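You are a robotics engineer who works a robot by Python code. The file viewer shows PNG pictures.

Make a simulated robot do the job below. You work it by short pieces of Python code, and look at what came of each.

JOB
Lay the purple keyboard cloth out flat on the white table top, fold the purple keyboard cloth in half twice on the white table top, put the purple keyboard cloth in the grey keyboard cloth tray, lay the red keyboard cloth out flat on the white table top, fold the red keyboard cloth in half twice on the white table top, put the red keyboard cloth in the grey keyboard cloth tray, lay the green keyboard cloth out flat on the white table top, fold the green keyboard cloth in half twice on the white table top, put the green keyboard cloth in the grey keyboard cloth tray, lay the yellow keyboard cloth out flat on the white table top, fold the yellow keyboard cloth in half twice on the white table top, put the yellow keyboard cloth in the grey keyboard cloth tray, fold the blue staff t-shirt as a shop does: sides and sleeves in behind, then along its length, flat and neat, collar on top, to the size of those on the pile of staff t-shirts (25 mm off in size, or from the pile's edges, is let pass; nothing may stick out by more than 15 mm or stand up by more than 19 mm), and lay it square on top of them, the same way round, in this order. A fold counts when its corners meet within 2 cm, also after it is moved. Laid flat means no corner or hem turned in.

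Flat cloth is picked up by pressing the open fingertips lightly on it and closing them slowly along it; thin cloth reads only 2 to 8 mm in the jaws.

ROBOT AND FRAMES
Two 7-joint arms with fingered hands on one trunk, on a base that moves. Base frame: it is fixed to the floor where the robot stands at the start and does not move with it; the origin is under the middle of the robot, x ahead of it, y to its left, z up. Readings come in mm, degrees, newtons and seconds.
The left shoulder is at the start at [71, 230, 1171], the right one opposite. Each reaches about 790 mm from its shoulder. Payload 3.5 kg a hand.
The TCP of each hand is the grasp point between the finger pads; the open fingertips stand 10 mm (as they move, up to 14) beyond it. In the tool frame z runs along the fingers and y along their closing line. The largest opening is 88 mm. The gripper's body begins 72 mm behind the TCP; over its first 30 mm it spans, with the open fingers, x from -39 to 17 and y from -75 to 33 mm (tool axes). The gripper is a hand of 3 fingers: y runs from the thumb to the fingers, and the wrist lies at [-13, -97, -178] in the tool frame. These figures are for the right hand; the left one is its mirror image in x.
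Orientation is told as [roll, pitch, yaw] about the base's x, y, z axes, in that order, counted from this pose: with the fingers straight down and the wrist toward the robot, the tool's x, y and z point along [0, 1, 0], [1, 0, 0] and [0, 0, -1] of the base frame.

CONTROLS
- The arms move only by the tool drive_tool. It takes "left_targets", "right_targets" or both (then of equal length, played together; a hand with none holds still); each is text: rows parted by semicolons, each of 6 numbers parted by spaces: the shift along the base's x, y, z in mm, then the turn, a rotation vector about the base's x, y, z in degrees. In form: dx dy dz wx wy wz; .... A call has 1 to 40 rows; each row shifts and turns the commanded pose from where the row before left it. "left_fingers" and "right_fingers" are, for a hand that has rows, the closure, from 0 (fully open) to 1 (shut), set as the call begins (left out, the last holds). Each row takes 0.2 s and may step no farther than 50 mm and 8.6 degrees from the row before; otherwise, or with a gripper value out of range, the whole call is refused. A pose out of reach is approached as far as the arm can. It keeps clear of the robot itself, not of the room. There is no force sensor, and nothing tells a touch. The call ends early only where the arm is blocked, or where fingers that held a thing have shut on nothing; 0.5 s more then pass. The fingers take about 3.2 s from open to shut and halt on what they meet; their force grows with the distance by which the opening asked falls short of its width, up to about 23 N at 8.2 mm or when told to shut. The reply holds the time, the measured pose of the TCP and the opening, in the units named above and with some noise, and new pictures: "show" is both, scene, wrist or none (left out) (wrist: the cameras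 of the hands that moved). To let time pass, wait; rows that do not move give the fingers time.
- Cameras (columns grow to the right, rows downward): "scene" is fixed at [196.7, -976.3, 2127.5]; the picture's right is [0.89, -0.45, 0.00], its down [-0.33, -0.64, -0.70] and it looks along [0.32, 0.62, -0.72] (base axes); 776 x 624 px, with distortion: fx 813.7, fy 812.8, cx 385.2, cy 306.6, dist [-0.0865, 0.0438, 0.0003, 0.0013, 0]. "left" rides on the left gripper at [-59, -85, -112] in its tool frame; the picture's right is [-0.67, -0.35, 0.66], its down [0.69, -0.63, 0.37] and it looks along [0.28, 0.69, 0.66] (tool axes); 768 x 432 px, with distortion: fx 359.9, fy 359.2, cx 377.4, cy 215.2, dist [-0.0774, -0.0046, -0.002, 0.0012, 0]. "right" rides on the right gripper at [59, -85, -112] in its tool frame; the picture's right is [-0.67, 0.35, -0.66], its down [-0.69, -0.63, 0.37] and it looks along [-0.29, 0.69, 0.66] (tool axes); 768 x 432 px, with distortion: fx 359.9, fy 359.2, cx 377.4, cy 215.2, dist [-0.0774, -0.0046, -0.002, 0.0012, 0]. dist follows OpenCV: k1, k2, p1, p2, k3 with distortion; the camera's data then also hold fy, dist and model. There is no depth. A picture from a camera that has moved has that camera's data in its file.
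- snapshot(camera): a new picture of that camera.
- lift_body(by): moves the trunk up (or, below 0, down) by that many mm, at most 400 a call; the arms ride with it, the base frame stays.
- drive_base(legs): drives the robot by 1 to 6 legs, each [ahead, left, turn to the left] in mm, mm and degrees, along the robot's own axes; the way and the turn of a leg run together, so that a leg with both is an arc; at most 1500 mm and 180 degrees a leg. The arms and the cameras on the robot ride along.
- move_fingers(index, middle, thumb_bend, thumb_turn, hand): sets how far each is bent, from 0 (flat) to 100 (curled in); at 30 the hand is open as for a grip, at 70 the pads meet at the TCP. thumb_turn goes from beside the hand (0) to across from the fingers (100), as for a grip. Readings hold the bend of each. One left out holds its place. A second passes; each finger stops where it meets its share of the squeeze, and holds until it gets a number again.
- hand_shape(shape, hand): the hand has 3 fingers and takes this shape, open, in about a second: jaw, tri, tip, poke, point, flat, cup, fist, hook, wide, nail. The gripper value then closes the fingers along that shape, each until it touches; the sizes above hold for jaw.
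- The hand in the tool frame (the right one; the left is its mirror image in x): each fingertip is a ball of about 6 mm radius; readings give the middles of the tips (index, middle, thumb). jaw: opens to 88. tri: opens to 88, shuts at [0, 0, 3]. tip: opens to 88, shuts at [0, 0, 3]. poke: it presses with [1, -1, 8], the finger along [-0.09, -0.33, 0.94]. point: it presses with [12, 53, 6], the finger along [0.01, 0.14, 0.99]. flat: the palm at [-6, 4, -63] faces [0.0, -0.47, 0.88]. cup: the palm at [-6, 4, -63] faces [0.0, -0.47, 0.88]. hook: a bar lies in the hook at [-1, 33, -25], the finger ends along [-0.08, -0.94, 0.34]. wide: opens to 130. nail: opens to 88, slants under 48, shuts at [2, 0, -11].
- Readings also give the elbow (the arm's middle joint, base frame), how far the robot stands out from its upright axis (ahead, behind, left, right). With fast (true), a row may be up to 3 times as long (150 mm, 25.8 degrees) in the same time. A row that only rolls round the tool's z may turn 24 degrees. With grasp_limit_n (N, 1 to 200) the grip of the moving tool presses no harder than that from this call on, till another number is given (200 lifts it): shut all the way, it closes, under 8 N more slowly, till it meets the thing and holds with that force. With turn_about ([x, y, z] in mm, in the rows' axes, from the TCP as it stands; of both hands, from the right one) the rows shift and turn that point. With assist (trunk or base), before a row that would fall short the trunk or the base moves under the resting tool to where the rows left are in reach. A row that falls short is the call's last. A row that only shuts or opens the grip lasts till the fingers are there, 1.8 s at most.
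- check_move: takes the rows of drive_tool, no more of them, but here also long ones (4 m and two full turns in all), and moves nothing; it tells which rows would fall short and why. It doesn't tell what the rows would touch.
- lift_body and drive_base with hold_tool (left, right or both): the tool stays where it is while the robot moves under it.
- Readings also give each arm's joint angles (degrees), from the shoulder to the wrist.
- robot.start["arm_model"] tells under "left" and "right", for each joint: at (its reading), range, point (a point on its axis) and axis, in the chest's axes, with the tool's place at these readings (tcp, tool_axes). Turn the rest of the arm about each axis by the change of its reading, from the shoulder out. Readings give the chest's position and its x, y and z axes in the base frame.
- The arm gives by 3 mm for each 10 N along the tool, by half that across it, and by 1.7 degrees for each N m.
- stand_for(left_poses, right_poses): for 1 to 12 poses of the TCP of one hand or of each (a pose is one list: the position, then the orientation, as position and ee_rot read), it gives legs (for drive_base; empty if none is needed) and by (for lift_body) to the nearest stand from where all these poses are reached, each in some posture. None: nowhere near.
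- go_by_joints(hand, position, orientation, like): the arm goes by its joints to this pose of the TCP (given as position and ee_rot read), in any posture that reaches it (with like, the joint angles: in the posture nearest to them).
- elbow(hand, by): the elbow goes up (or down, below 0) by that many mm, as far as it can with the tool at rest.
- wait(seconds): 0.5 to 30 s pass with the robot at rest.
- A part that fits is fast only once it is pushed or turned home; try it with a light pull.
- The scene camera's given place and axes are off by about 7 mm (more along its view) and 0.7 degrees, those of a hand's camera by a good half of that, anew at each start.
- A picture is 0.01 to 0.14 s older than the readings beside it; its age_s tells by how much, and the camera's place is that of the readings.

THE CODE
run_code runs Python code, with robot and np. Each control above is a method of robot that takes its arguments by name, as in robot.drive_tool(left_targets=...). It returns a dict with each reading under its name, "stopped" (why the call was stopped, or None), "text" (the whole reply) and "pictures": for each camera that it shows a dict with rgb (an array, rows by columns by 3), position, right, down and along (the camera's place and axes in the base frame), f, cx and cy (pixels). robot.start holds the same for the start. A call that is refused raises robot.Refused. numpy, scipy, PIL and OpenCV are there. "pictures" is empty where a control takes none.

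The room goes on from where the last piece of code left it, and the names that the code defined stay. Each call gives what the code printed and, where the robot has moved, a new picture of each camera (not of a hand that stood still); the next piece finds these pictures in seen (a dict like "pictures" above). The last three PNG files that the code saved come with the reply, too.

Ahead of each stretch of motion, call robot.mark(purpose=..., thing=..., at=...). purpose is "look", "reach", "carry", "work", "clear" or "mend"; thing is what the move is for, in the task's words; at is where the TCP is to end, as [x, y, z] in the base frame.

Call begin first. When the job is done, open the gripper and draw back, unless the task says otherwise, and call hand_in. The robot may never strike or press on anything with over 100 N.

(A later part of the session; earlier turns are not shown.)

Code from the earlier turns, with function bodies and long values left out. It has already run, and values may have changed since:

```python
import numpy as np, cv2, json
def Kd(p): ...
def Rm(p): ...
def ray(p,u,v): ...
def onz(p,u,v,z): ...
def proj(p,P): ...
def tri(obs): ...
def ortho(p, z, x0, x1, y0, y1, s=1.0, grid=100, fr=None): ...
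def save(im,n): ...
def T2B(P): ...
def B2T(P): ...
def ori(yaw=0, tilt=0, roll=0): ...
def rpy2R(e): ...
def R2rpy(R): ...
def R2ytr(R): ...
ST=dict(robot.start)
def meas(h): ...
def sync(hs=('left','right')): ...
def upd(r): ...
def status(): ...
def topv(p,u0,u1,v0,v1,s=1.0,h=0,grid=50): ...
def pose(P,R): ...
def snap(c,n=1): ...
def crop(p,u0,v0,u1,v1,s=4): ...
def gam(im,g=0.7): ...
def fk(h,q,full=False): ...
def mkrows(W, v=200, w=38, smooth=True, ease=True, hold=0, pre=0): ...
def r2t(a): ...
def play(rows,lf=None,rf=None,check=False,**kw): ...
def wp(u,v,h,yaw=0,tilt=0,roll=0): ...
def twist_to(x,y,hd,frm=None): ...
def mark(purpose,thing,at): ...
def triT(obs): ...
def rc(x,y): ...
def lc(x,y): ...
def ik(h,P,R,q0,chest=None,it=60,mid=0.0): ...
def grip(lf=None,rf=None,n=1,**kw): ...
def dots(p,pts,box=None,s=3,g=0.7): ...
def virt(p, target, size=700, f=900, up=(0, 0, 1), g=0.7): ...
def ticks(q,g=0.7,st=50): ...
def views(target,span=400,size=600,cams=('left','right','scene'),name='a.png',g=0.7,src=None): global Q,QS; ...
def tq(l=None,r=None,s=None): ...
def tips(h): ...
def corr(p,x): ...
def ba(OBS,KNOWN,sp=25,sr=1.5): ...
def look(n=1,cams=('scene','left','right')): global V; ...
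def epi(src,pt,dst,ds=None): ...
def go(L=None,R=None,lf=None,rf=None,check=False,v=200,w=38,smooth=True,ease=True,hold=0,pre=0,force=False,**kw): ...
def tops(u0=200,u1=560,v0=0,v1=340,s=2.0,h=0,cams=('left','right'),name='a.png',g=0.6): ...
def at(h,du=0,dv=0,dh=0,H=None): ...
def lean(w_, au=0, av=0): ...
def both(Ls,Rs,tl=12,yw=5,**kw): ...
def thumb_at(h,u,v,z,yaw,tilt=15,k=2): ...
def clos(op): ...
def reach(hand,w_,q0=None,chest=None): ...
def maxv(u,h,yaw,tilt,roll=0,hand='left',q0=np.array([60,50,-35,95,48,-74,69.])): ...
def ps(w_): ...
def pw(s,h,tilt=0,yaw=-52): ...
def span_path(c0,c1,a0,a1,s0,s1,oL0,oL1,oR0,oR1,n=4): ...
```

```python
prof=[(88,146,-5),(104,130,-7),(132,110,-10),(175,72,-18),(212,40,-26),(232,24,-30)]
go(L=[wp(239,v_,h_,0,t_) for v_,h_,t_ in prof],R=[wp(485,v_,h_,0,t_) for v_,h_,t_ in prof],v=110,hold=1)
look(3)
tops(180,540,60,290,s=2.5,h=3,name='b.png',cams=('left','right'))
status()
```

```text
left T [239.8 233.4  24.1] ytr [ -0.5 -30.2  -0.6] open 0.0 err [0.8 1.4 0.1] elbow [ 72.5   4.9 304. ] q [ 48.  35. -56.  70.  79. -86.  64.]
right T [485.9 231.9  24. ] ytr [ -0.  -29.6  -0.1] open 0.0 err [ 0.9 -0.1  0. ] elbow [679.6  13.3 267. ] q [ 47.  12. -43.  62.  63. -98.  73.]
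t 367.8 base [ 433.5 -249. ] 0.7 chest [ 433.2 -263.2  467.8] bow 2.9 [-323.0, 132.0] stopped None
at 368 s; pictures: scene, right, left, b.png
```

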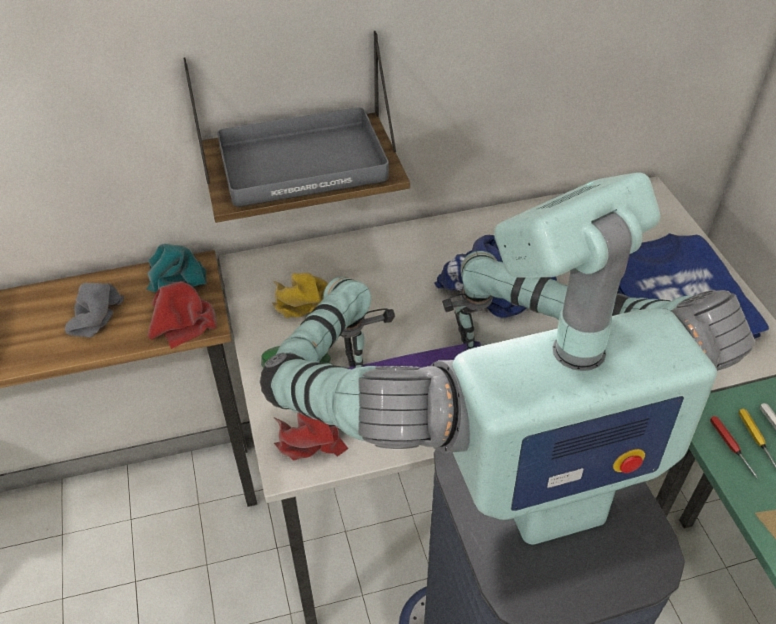

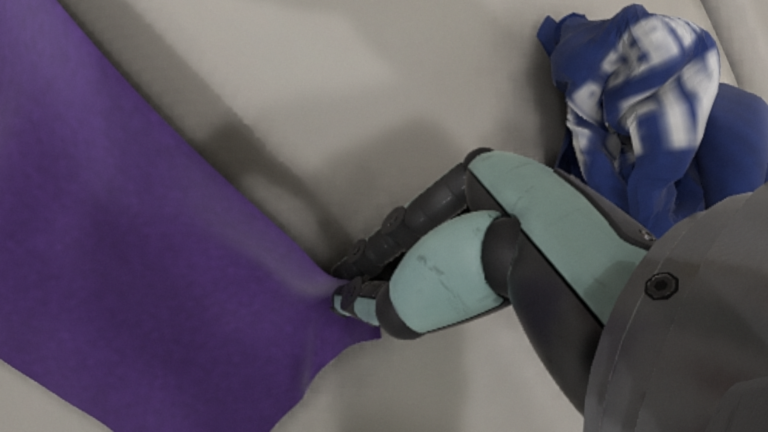

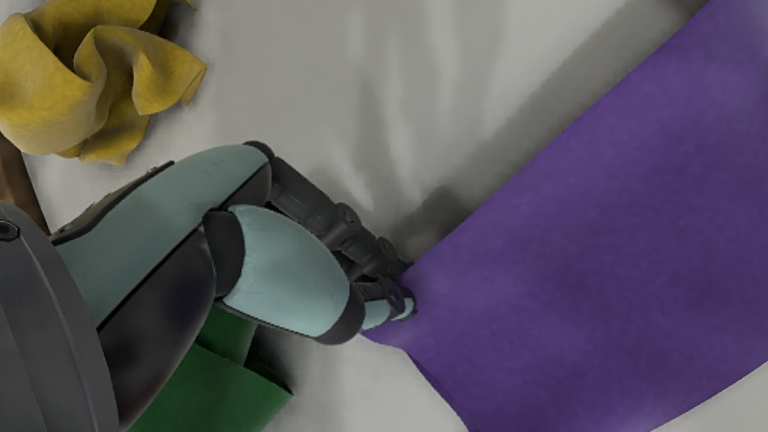

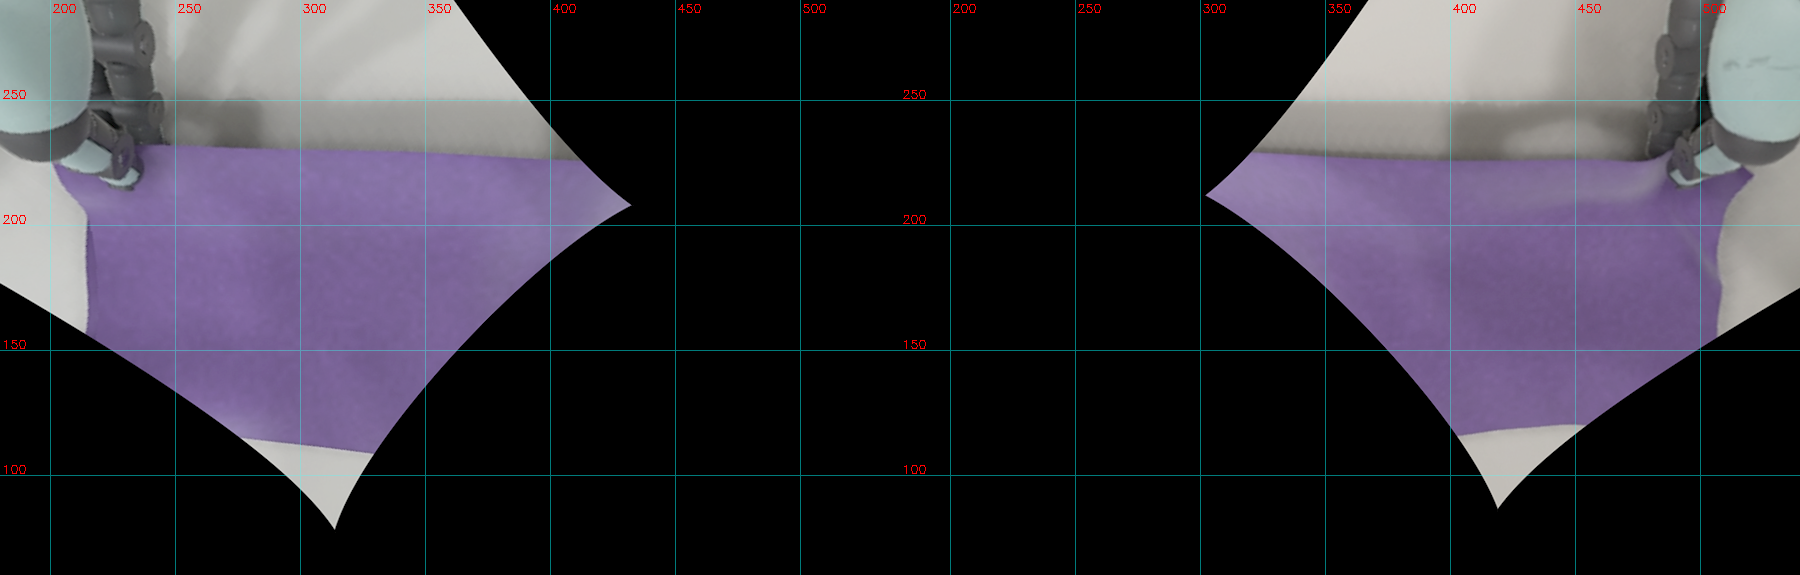

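```python
mark('clear','purple keyboard cloth',(235,150,110))
grip(lf=clos(26),rf=clos(26))
go(L=[wp(239,244,50,-5,-26),wp(228,200,95,-35,-8),wp(225,140,105,-55,0)],R=[wp(485,244,50,5,-26),wp(497,200,95,35,-8),wp(500,140,105,55,0)],v=170,w=55)
look(4)
tops(180,540,60,290,s=2.5,h=3,name='b.png',cams=('left','right'))
views((230,135,5),120,name='a.png',size=600,cams=('left','right'),g=0.55)
views((495,135,5),120,name='c.png',size=600,cams=('left','right'),g=0.55)
status()
```

```text
left T [225.3 141.2 106.2] ytr [-55.1  -0.    0.1] open 26.6 err [0.3 1.2 1.2] elbow [ -57.3 -107.1  343. ] q [ 28.  64. -47. 114.  79. -52.   6.]
right T [501.  139.8 105.5] ytr [55.1  0.5 -0.2] open 27.6 err [ 1.  -0.2  0.5] elbow [826.4 -67.4 254. ] q [ 28.  38. -45. 114.  62. -74.  26.]
t 371.7 base [ 433.5 -249. ] 0.7 chest [ 433.2 -264.5  467.8] bow 2.8 [-323.0, 132.0] stopped None
at 372 s; pictures: scene, right, left, b.png, a.png, c.png
```

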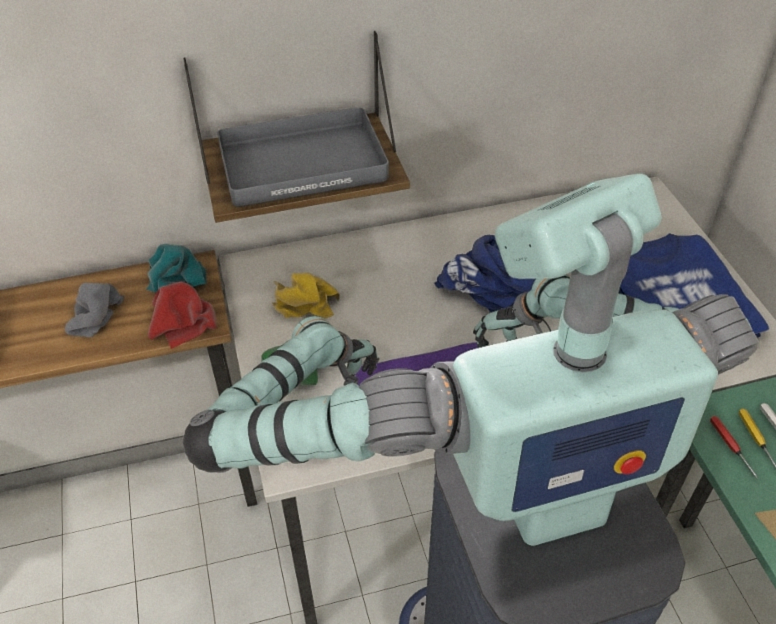

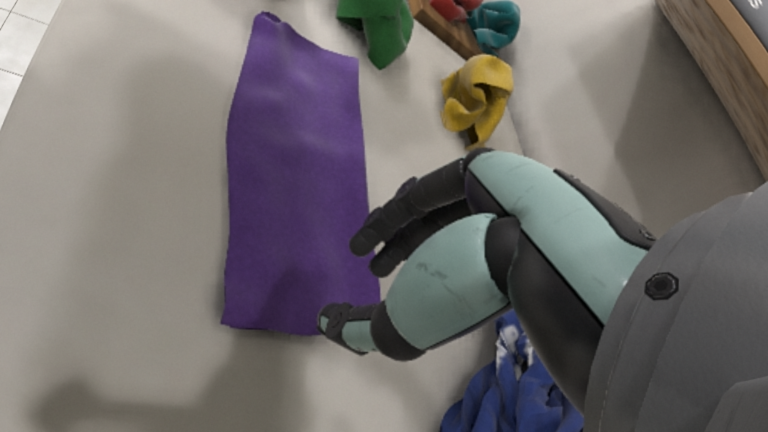

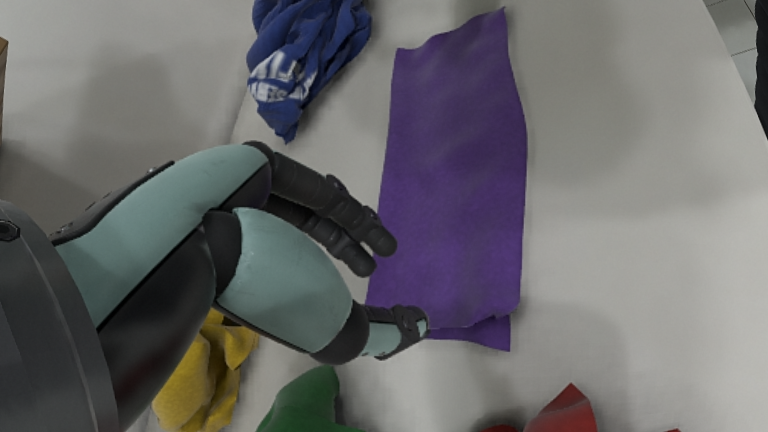

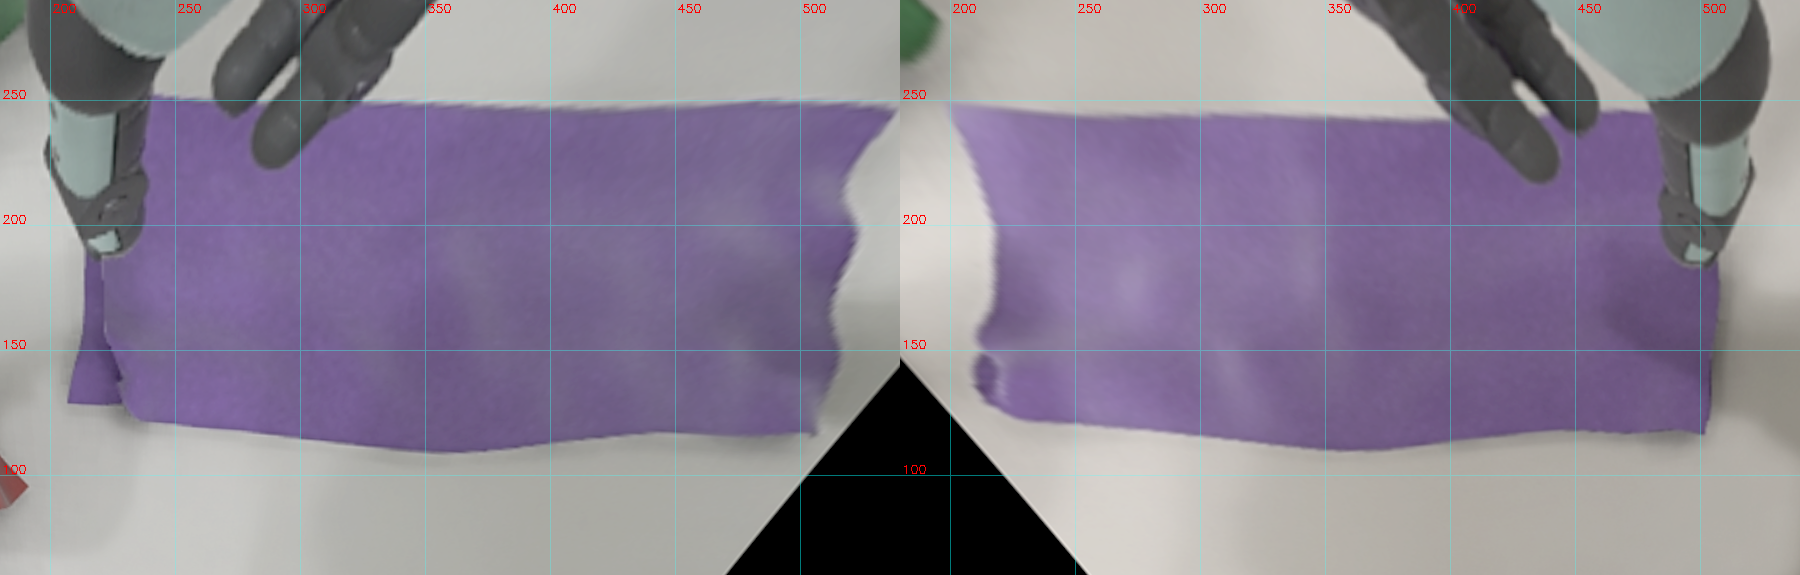

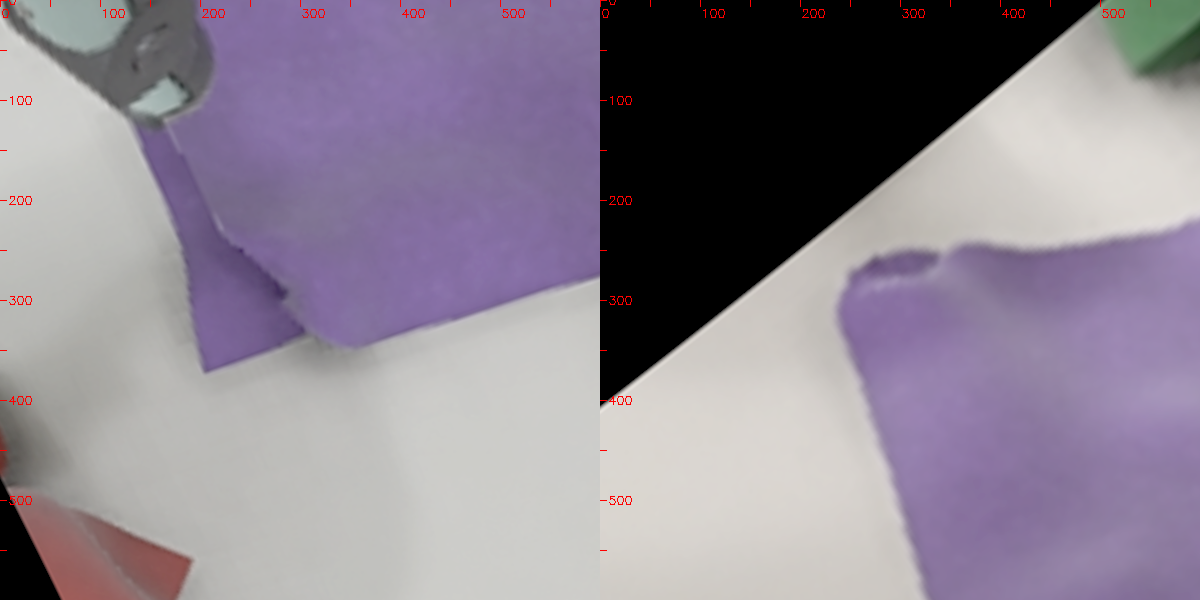

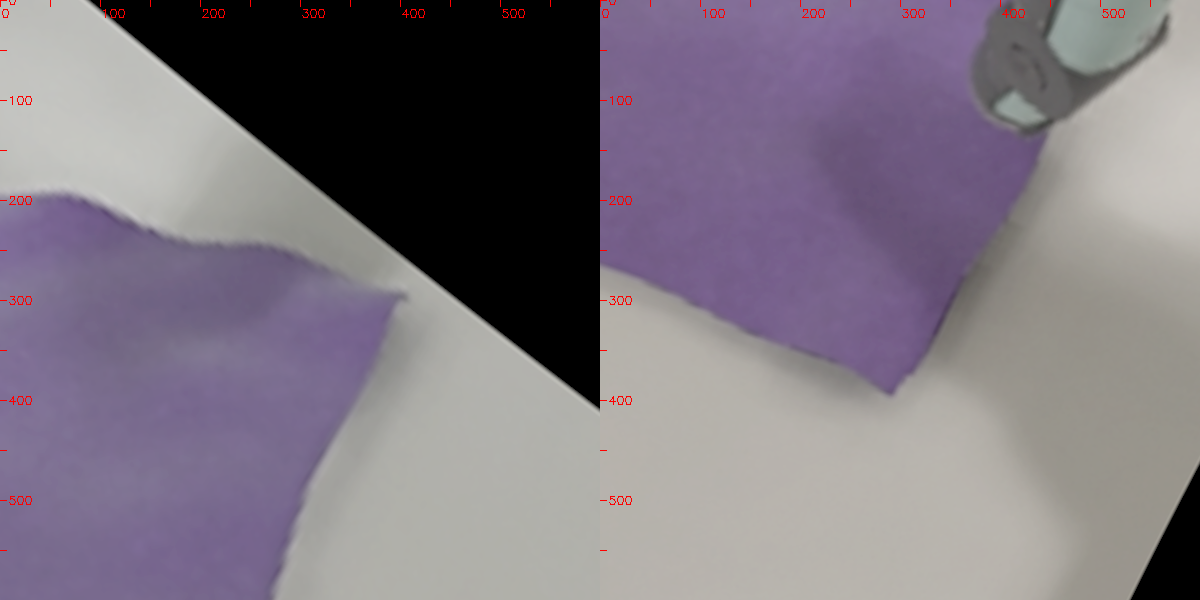

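```python
mark('mend','purple keyboard cloth',(245,152,35))
go(L=[wp(243,154,36,-62,20)],lf=clos(26),v=120)
look(6)
views((228,130,5),80,name='a.png',size=800,cams=('left','right'),g=0.55)
status()
```

```text
left T [243.8 154.9  36.8] ytr [-62.1  20.1  -0.4] open 26.6 err [0.8 0.9 0.8] elbow [ -24.5 -142.   274. ] q [ 16.  51. -41.  94. 111. -36. -57.]
right T [501.  139.8 105.2] ytr [55.   0.4 -0.1] open 27.6 err [ 1.  -0.2  0.2] elbow [826.4 -67.4 254. ] q [ 28.  38. -45. 114.  62. -74.  26.]
t 373.1 base [ 433.5 -249. ] 0.7 chest [ 433.2 -264.3  467.8] bow 2.8 [-323.0, 132.0] stopped None
at 373 s; pictures: scene, left, a.png
```

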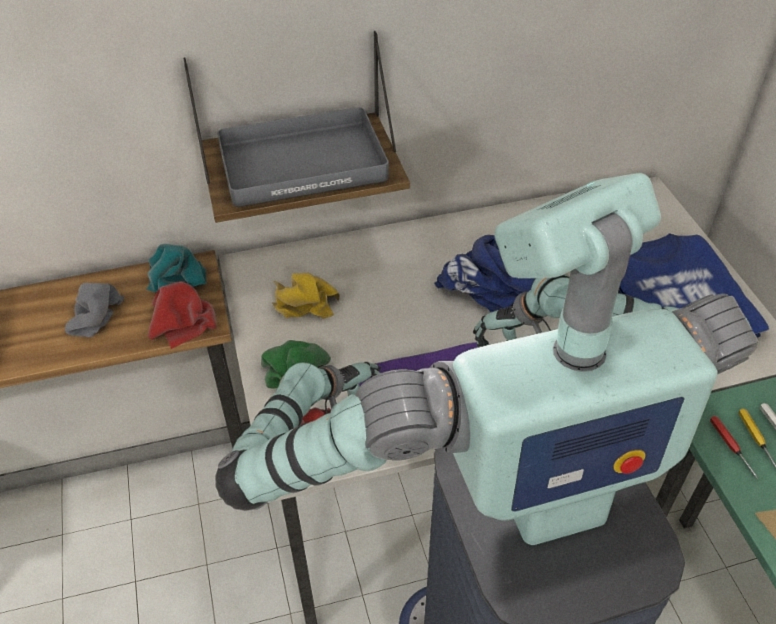

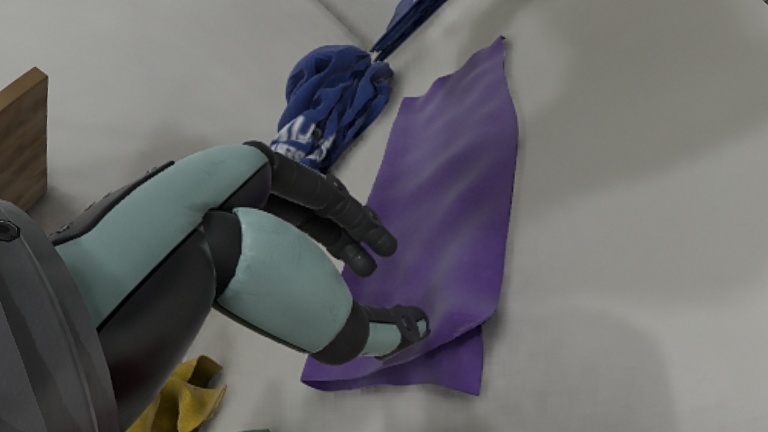

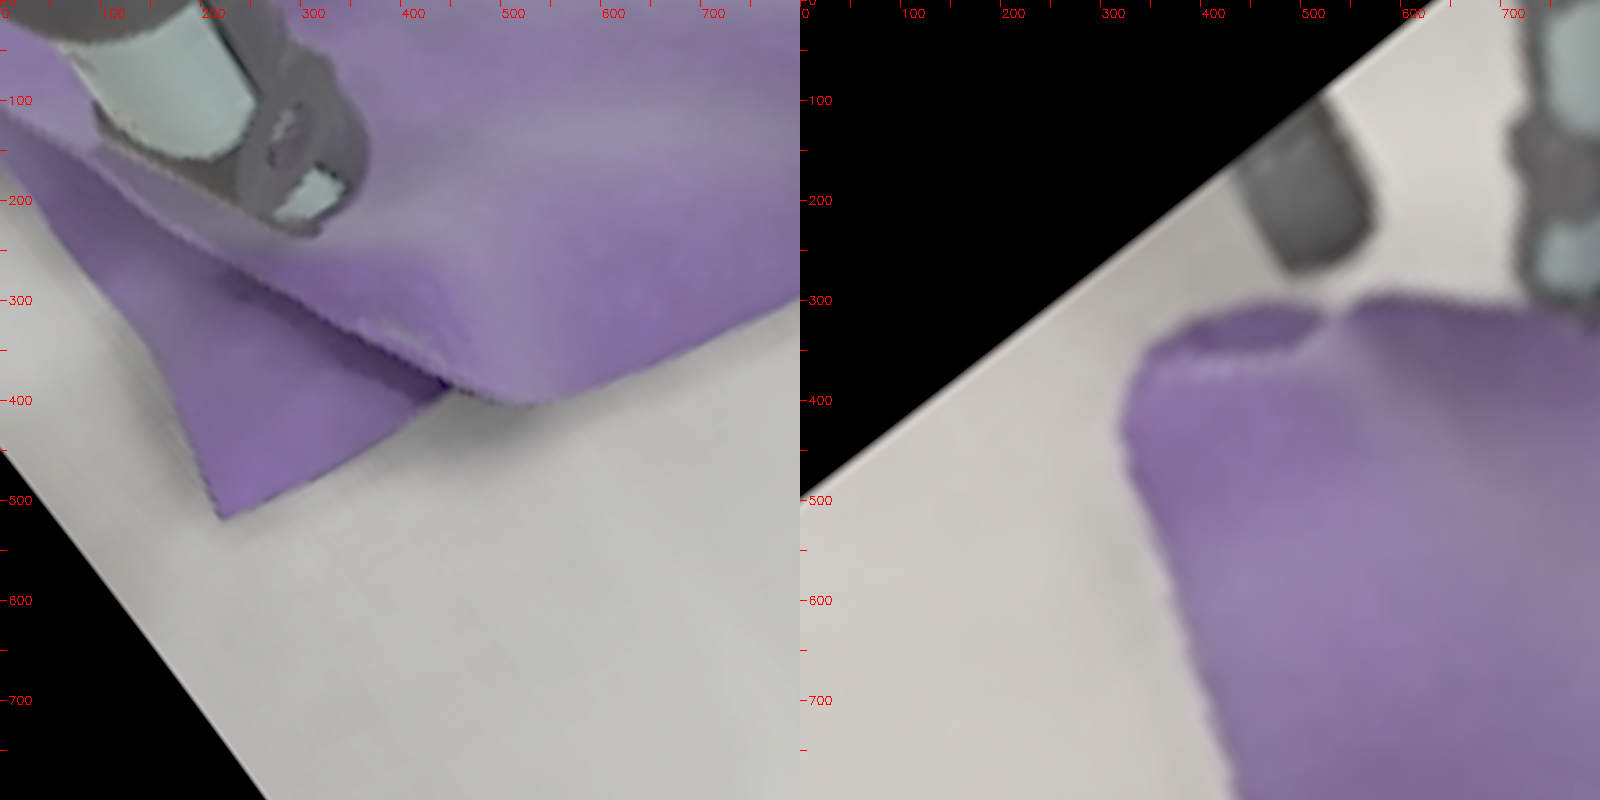

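```python
def finger_at(hand,u,v,z,yaw,tilt=-15,roll=0,idx=(0,1)):
    t=np.mean([np.array(ST[hand+'_fingertips'][i]) for i in idx],axis=0)
    P,R=wp(u,v,z,yaw,tilt,roll)
    return (P-R@t,R)
print(ST['left_fingertips'])
mark('mend','purple keyboard cloth',(230,133,13))
fa=lambda u,v,z: finger_at('left',u,v,z,-80,-15)
go(L=[finger_at('left',236,140,40,-74,-3),fa(228,131,25),fa(232,132,18.5),fa(240,133.5,14),fa(246,134.5,7.5)],v=45,hold=3)
go(L=[fa(246,134.5,22),wp(262,160,50,-70,5)],v=70)
look(5)
views((228,130,5),80,name='a.png',size=700,cams=('left','right'),g=0.55)
tops(180,300,90,200,s=5,h=4,name='b.png',cams=('left','right'))
status()
```

```text
[[-5.3, 18.8, 3.6], [9.0, 19.6, 3.9], [-0.9, -20.6, 3.8]]
left T [262.3 160.8  51.5] ytr [-70.    4.9  -0.2] open 26.6 err [0.3 0.8 1.5] elbow [-21.5 -78.  309. ] q [ 32.  53. -54.  97.  95. -46. -29.]
right T [501.  139.9 105.3] ytr [55.   0.4 -0.1] open 27.6 err [ 1.  -0.1  0.3] elbow [826.3 -67.5 253. ] q [ 28.  38. -45. 114.  62. -74.  27.]
t 377.3 base [ 433.5 -249. ] 0.7 chest [ 433.3 -263.9  467.8] bow 2.8 [-323.0, 132.0] stopped None
at 377 s; pictures: scene, left, a.png, b.png
```

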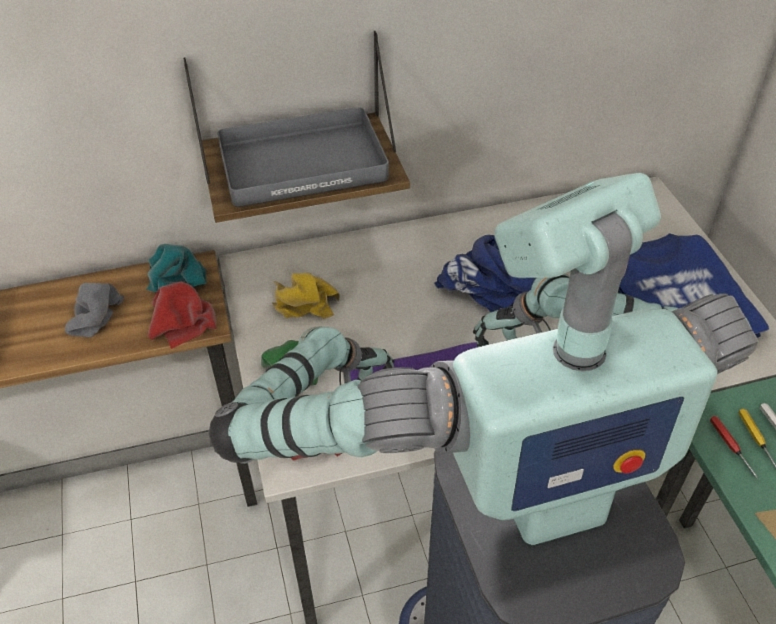

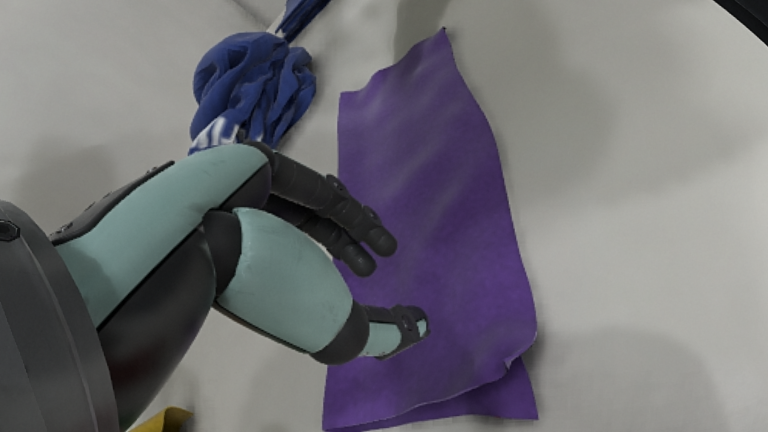

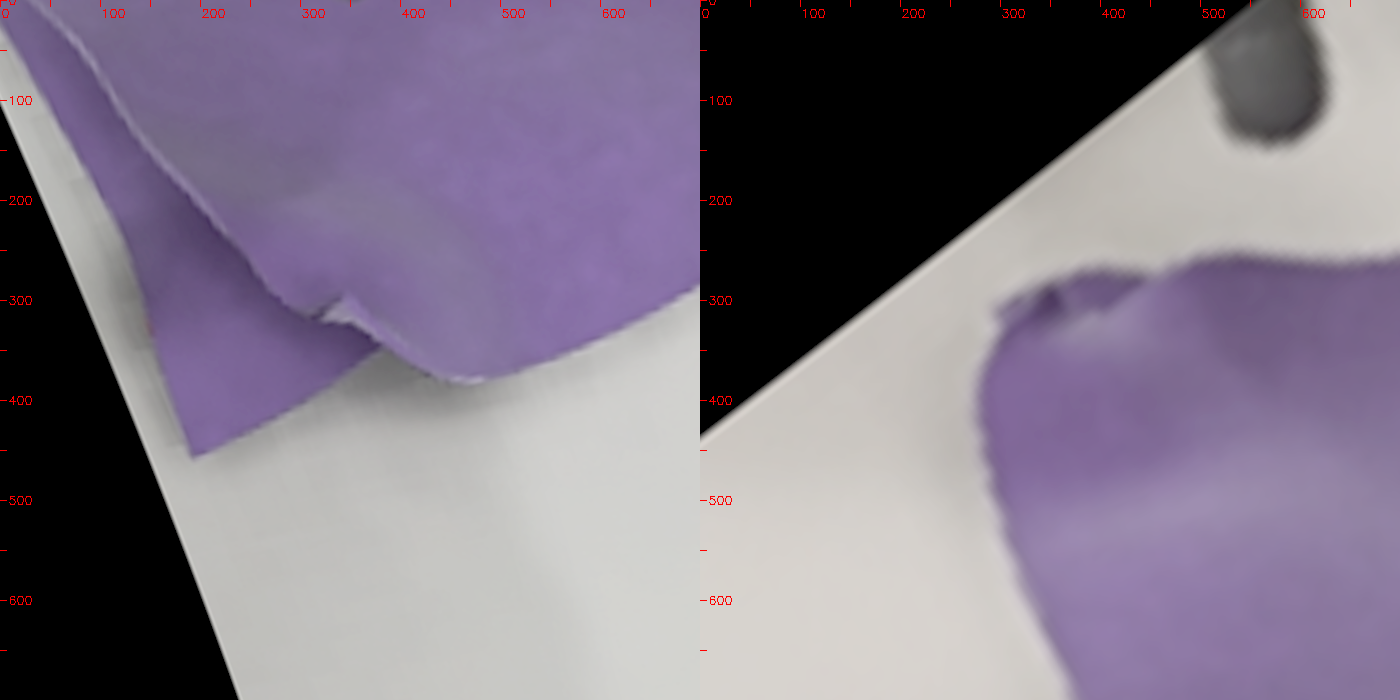

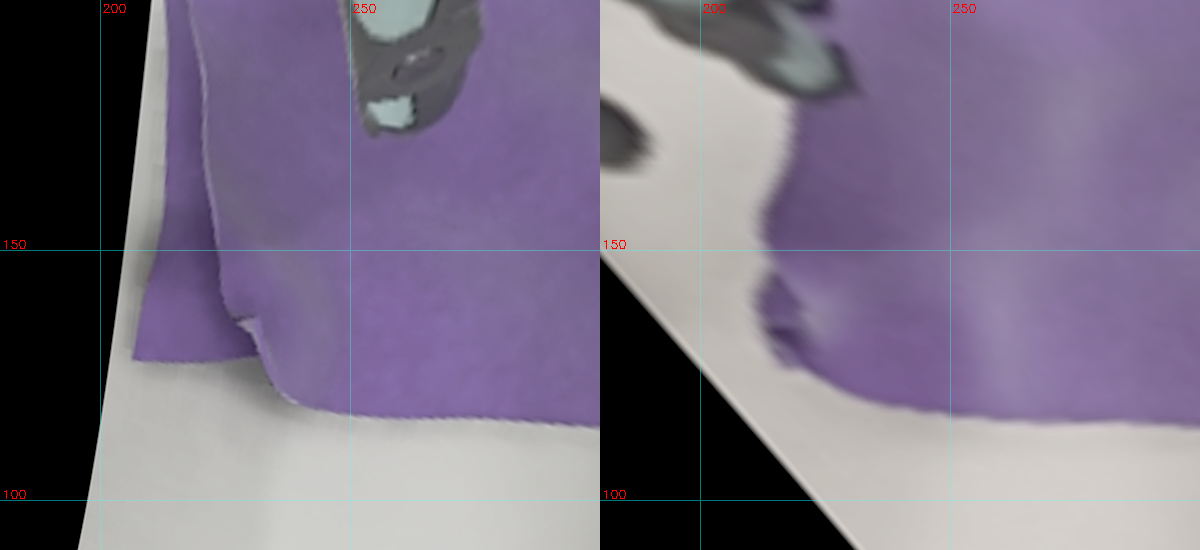

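```python
print('tip',tq(l=(343,296),r=(355,288)))
print('tip2',tq(l=(343,296),r=(345,287)))
print('B',tq(l=(192,458),r=(297,308)))
print('short base',tq(l=(300,315),r=(445,280)))
print('long base',tq(l=(470,382),r=(279,400)))
views((228,130,8),45,name='a.png',size=800,cams=('left','right'),g=0.55)
```

```text
tip (array([228.5, 131.4,  14. ]), [1.0, 1.0])
tip2 (array([228.3, 130.7,  14.4]), [1.5, 1.5])
B (array([206.9, 129.9,  -2.1]), [0.5, 0.5])
short base (array([224.9, 138.9,   9. ]), [3.6, 3.6])
long base (array([237.2, 119.2,   6.2]), [0.0, 0.0])
at 377 s; pictures: a.png
```

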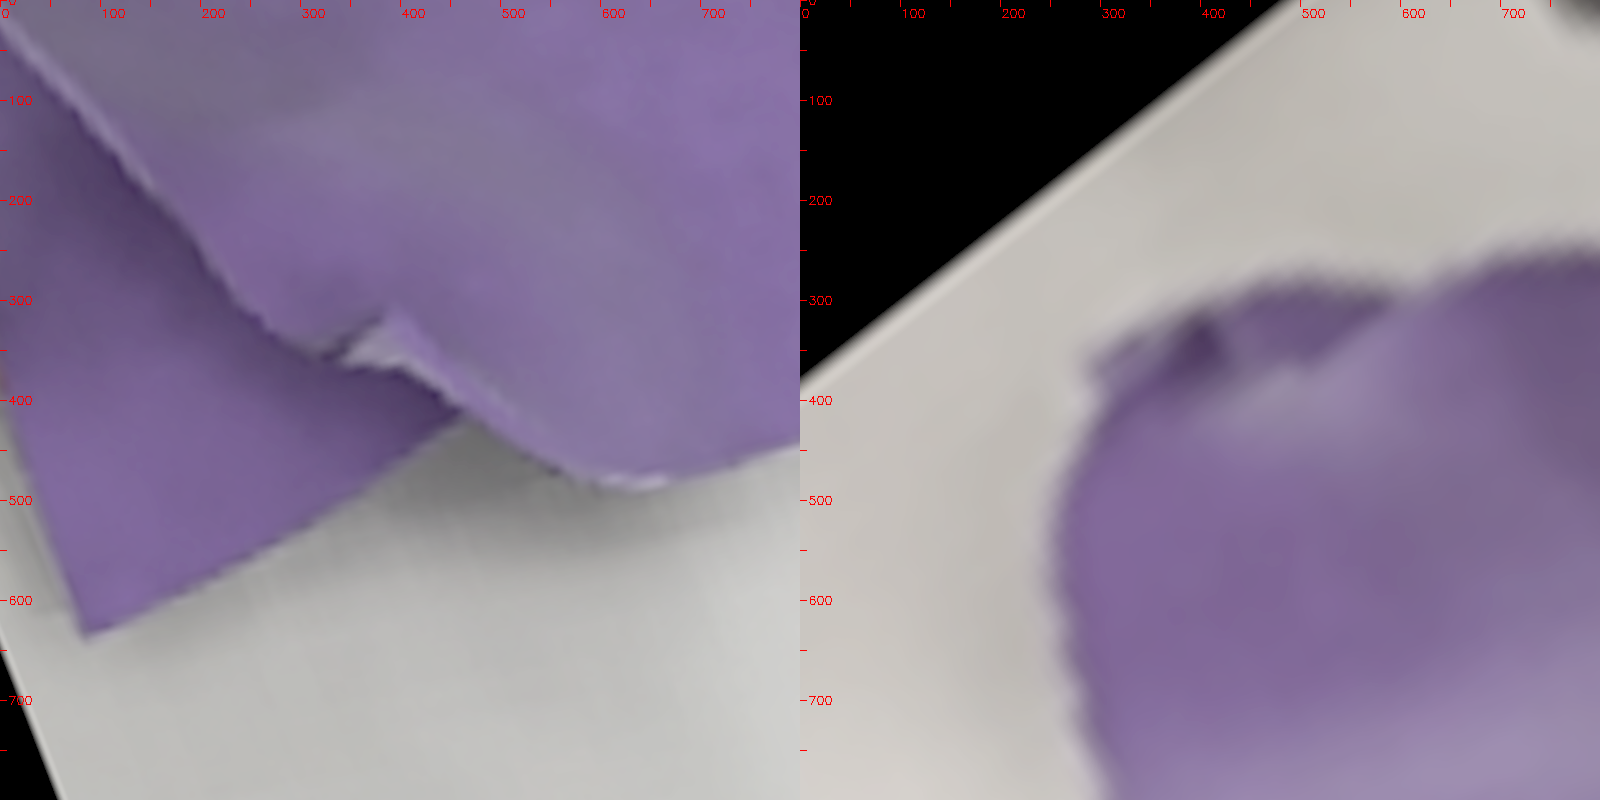

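```python
mark('mend','purple keyboard cloth',(200,115,13))
fb=lambda u,v,z: finger_at('left',u,v,z,-62,-20,idx=(0,))
go(L=[finger_at('left',262,150,38,-66,-8,idx=(0,)),fb(252,143,20)],R=[wp(400,200,70,80,0),wp(355,222,11,90,1.5)],rf=clos(48),v=130)
go(L=[fb(246,140,8.3),fb(230,131.5,8.0),fb(214,123,7.3)],v=35,hold=2)
go(L=[fb(214,123,22),wp(258,160,52,-70,5)],v=80)
look(5)
views((222,128,8),70,name='a.png',size=700,cams=('left','right'),g=0.55)
tops(180,300,90,200,s=5,h=4,name='b.png',cams=('left',))
status()
```

```text
left T [257.7 161.   53.3] ytr [-70.2   4.6  -0.1] open 26.6 err [-0.3  1.   1.3] elbow [-24.1 -75.5 316. ] q [ 33.  54. -55.  98.  96. -45. -29.]
right T [355.2 222.   11.4] ytr [90.2  1.4  0.2] open 36.3 err [0.2 0.  0.4] elbow [627.   20.7 280. ] q [ 52.   3. -49.  43.  93. -62. -46.]
t 383.8 base [ 433.5 -249. ] 0.7 chest [ 432.6 -263.6  467.8] bow 2.8 [-323.0, 132.0] stopped None
at 384 s; pictures: scene, right, left, a.png, b.png
```

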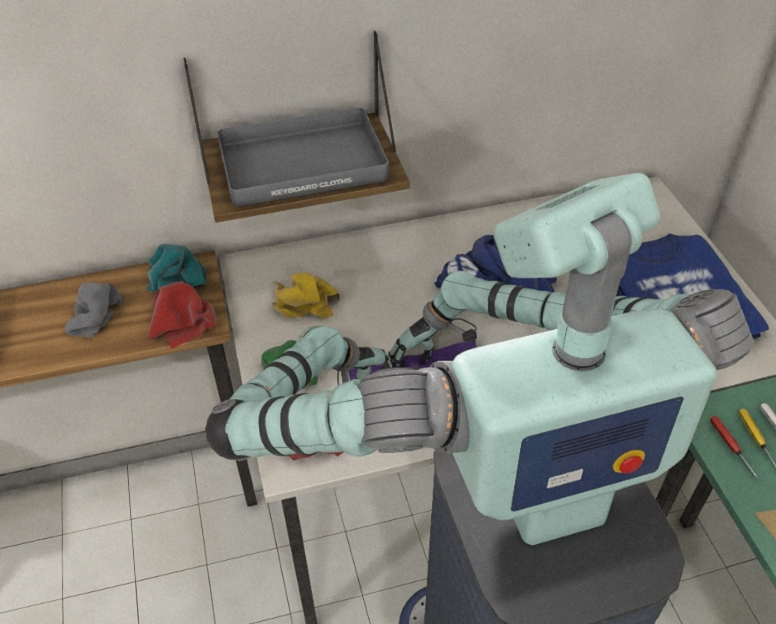

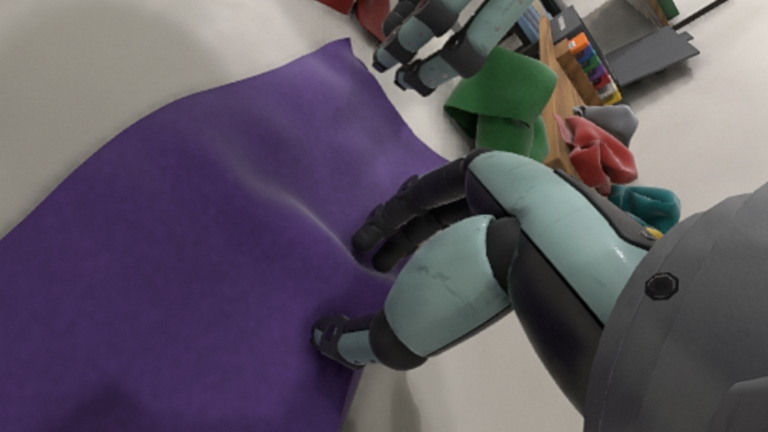

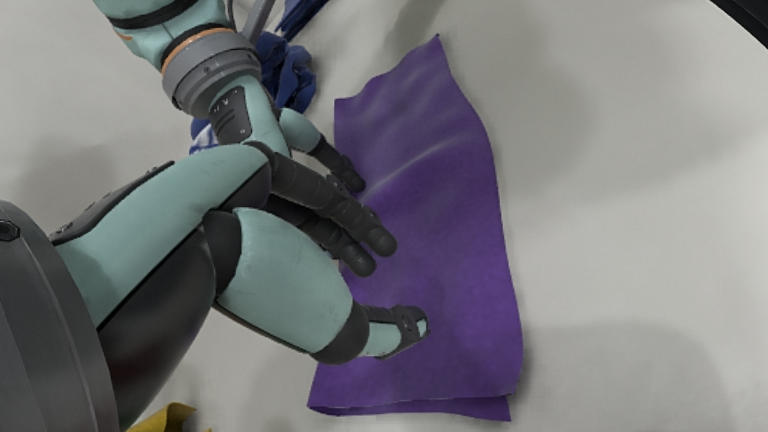

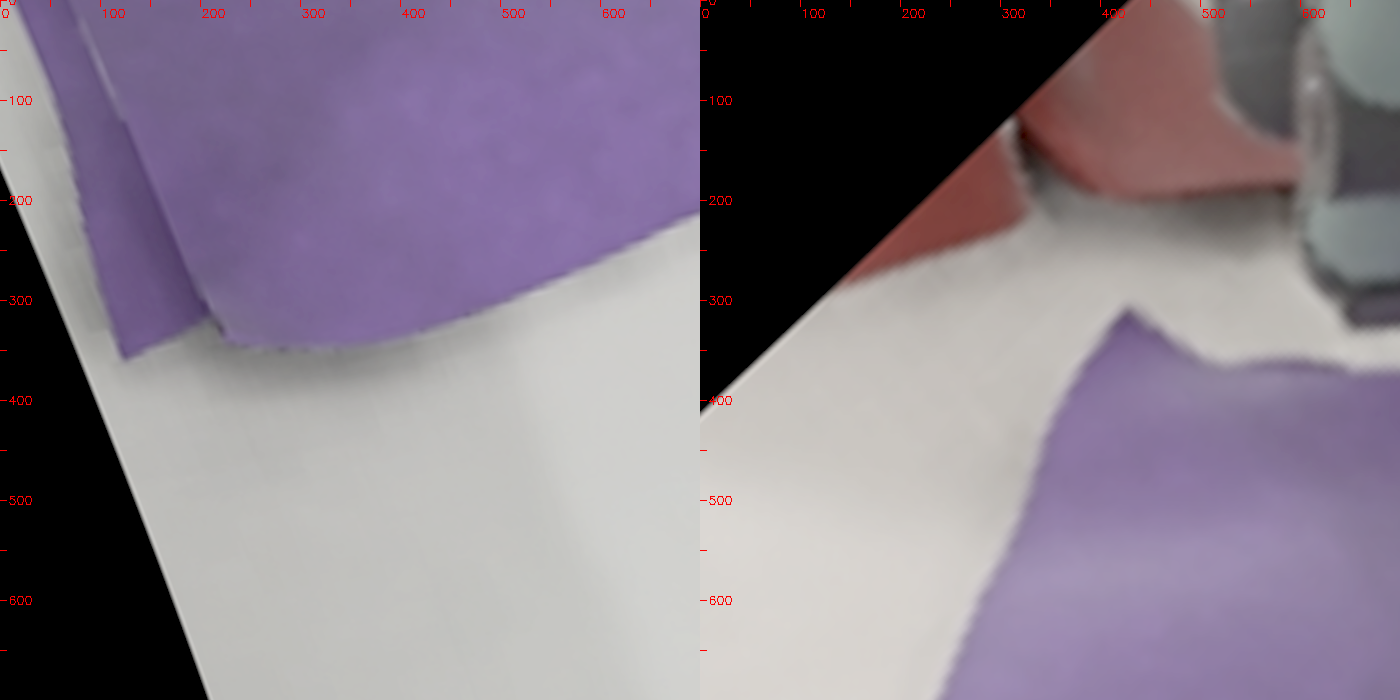

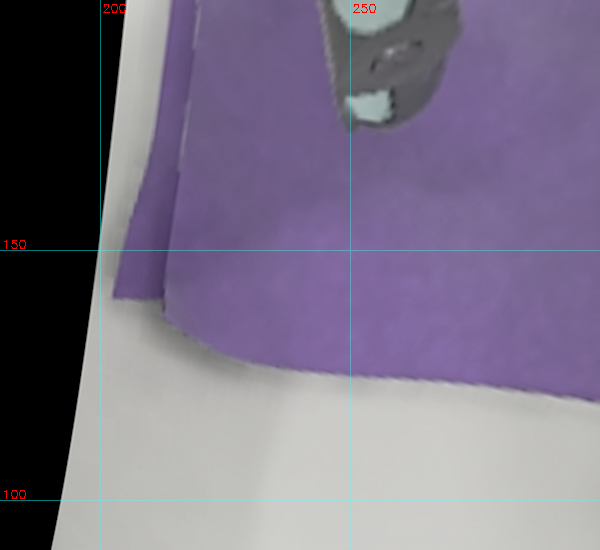

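```python
print('A',tq(l=(225,343),r=(428,307)))
print(ST['right_fingertips'], ST['right_bend']); print(tips('right'))
tops(180,540,70,290,s=2.5,h=3,name='b.png',cams=('left','right'))
views((495,125,5),120,name='a.png',size=600,cams=('left',),g=0.55)
```

```text
A (array([211.7, 134.7,   8.3]), [0.2, 0.2])
[[4.6, 22.1, 3.0], [-8.9, 22.4, 2.7], [0.5, -26.6, 1.9]] [56.0, 56.0, 51.0, 100.0]
[[333.1 217.3   9. ]
 [332.7 230.8   9.2]
 [381.7 221.6   8.9]]
at 384 s; pictures: b.png, a.png
```

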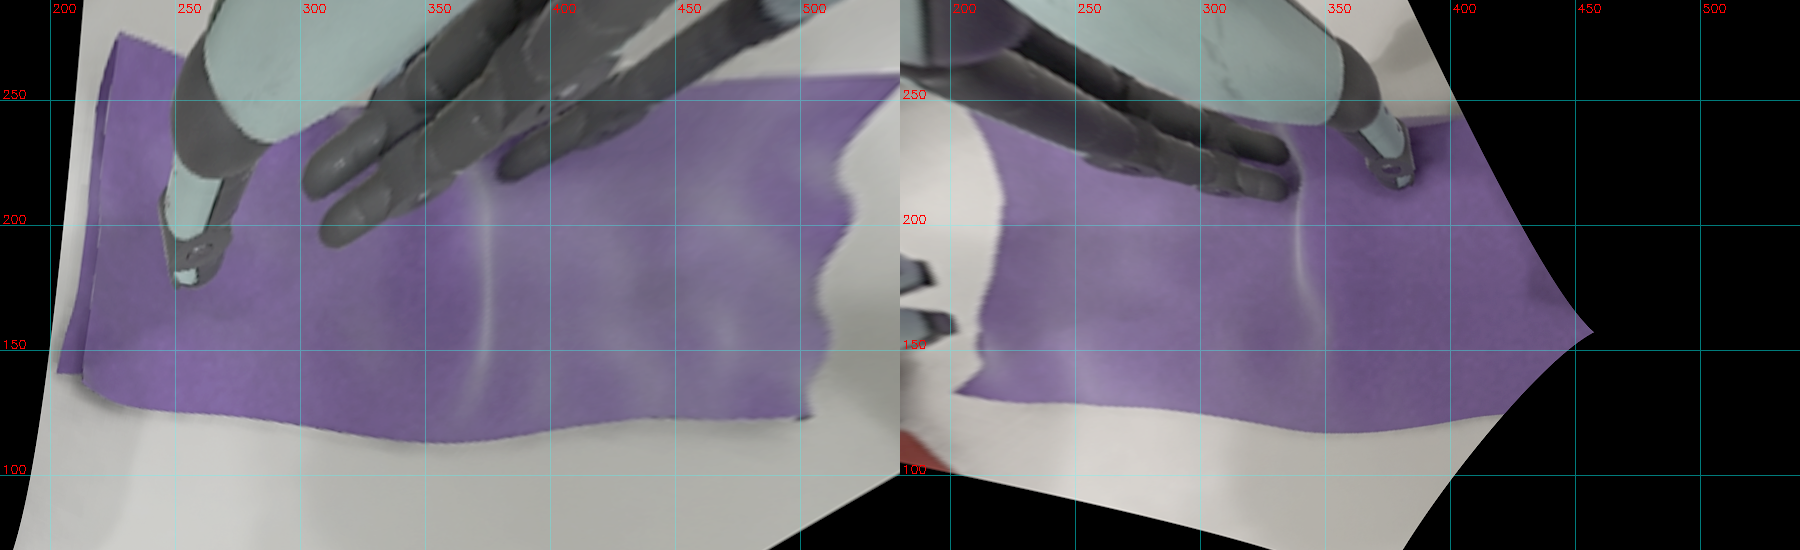

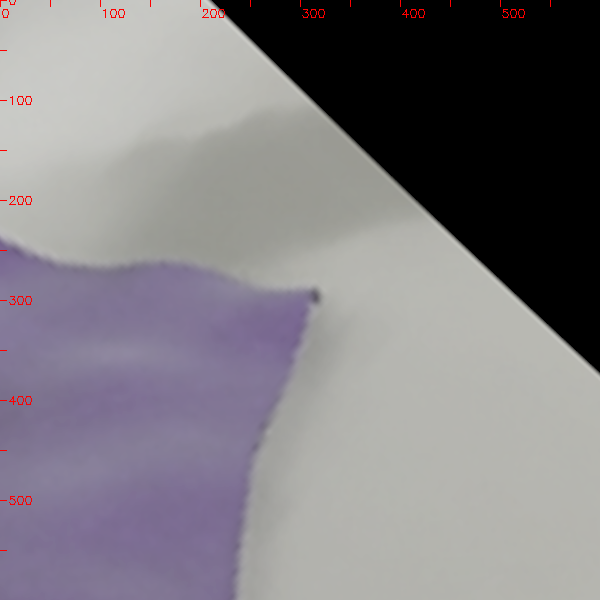

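```python
mark('reach','purple keyboard cloth',(354,141,10))
go(L=[wp(320,146,48,-88,2),wp(353.5,141,30,-93,1.5),wp(354,141,10.3,-93,1.5)],lf=clos(44),v=110)
status()
grip(lf=1,rf=1)
mark('work','purple keyboard cloth',(300,110,170))
go(L=[wp(350,138,60,-92,0),wp(305,105,168,-90,0)],R=[wp(353,220,60,90,0),wp(305,187,168,90,0)],v=120,hold=1)
look(3)
views((305,130,90),260,name='a.png',size=700,cams=('left','right'))
status()
```

```text
left T [354.5 141.8  12.2] ytr [-92.9   1.5  -0.3] open 42.5 err [0.5 0.8 1.9] elbow [ 54.6 -26.4 281. ] q [ 41.  37. -63.  85. 100. -57. -42.]
right T [355.3 222.   11.4] ytr [90.2  1.4  0.2] open 36.3 err [ 0.3 -0.   0.4] elbow [627.2  19.7 279. ] q [ 52.   3. -49.  43.  93. -62. -46.]
t 385.7 base [ 433.5 -249. ] 0.7 chest [ 432.9 -263.5  467.8] bow 2.8 [-323.0, 132.0] stopped None
left T [304.6 106.3 169.2] ytr [-90.1  -0.2  -0.3] open 0.0 err [-0.4  1.3  1.2] elbow [-31.3 -36.2 380. ] q [ 48.  61. -59. 118. 106. -63. -17.]
right T [305.9 185.8 167.5] ytr [90.3  0.3  0. ] open 2.1 err [ 0.9 -1.2 -0.5] elbow [652.7  53.6 321. ] q [ 60.  11. -53.  76.  91. -77.  -7.]
t 390.9 base [ 433.5 -249. ] 0.7 chest [ 432.3 -263.1  467.8] bow 2.9 [-323.0, 132.0] stopped None
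at 392 s; pictures: scene, right, left, a.png
```

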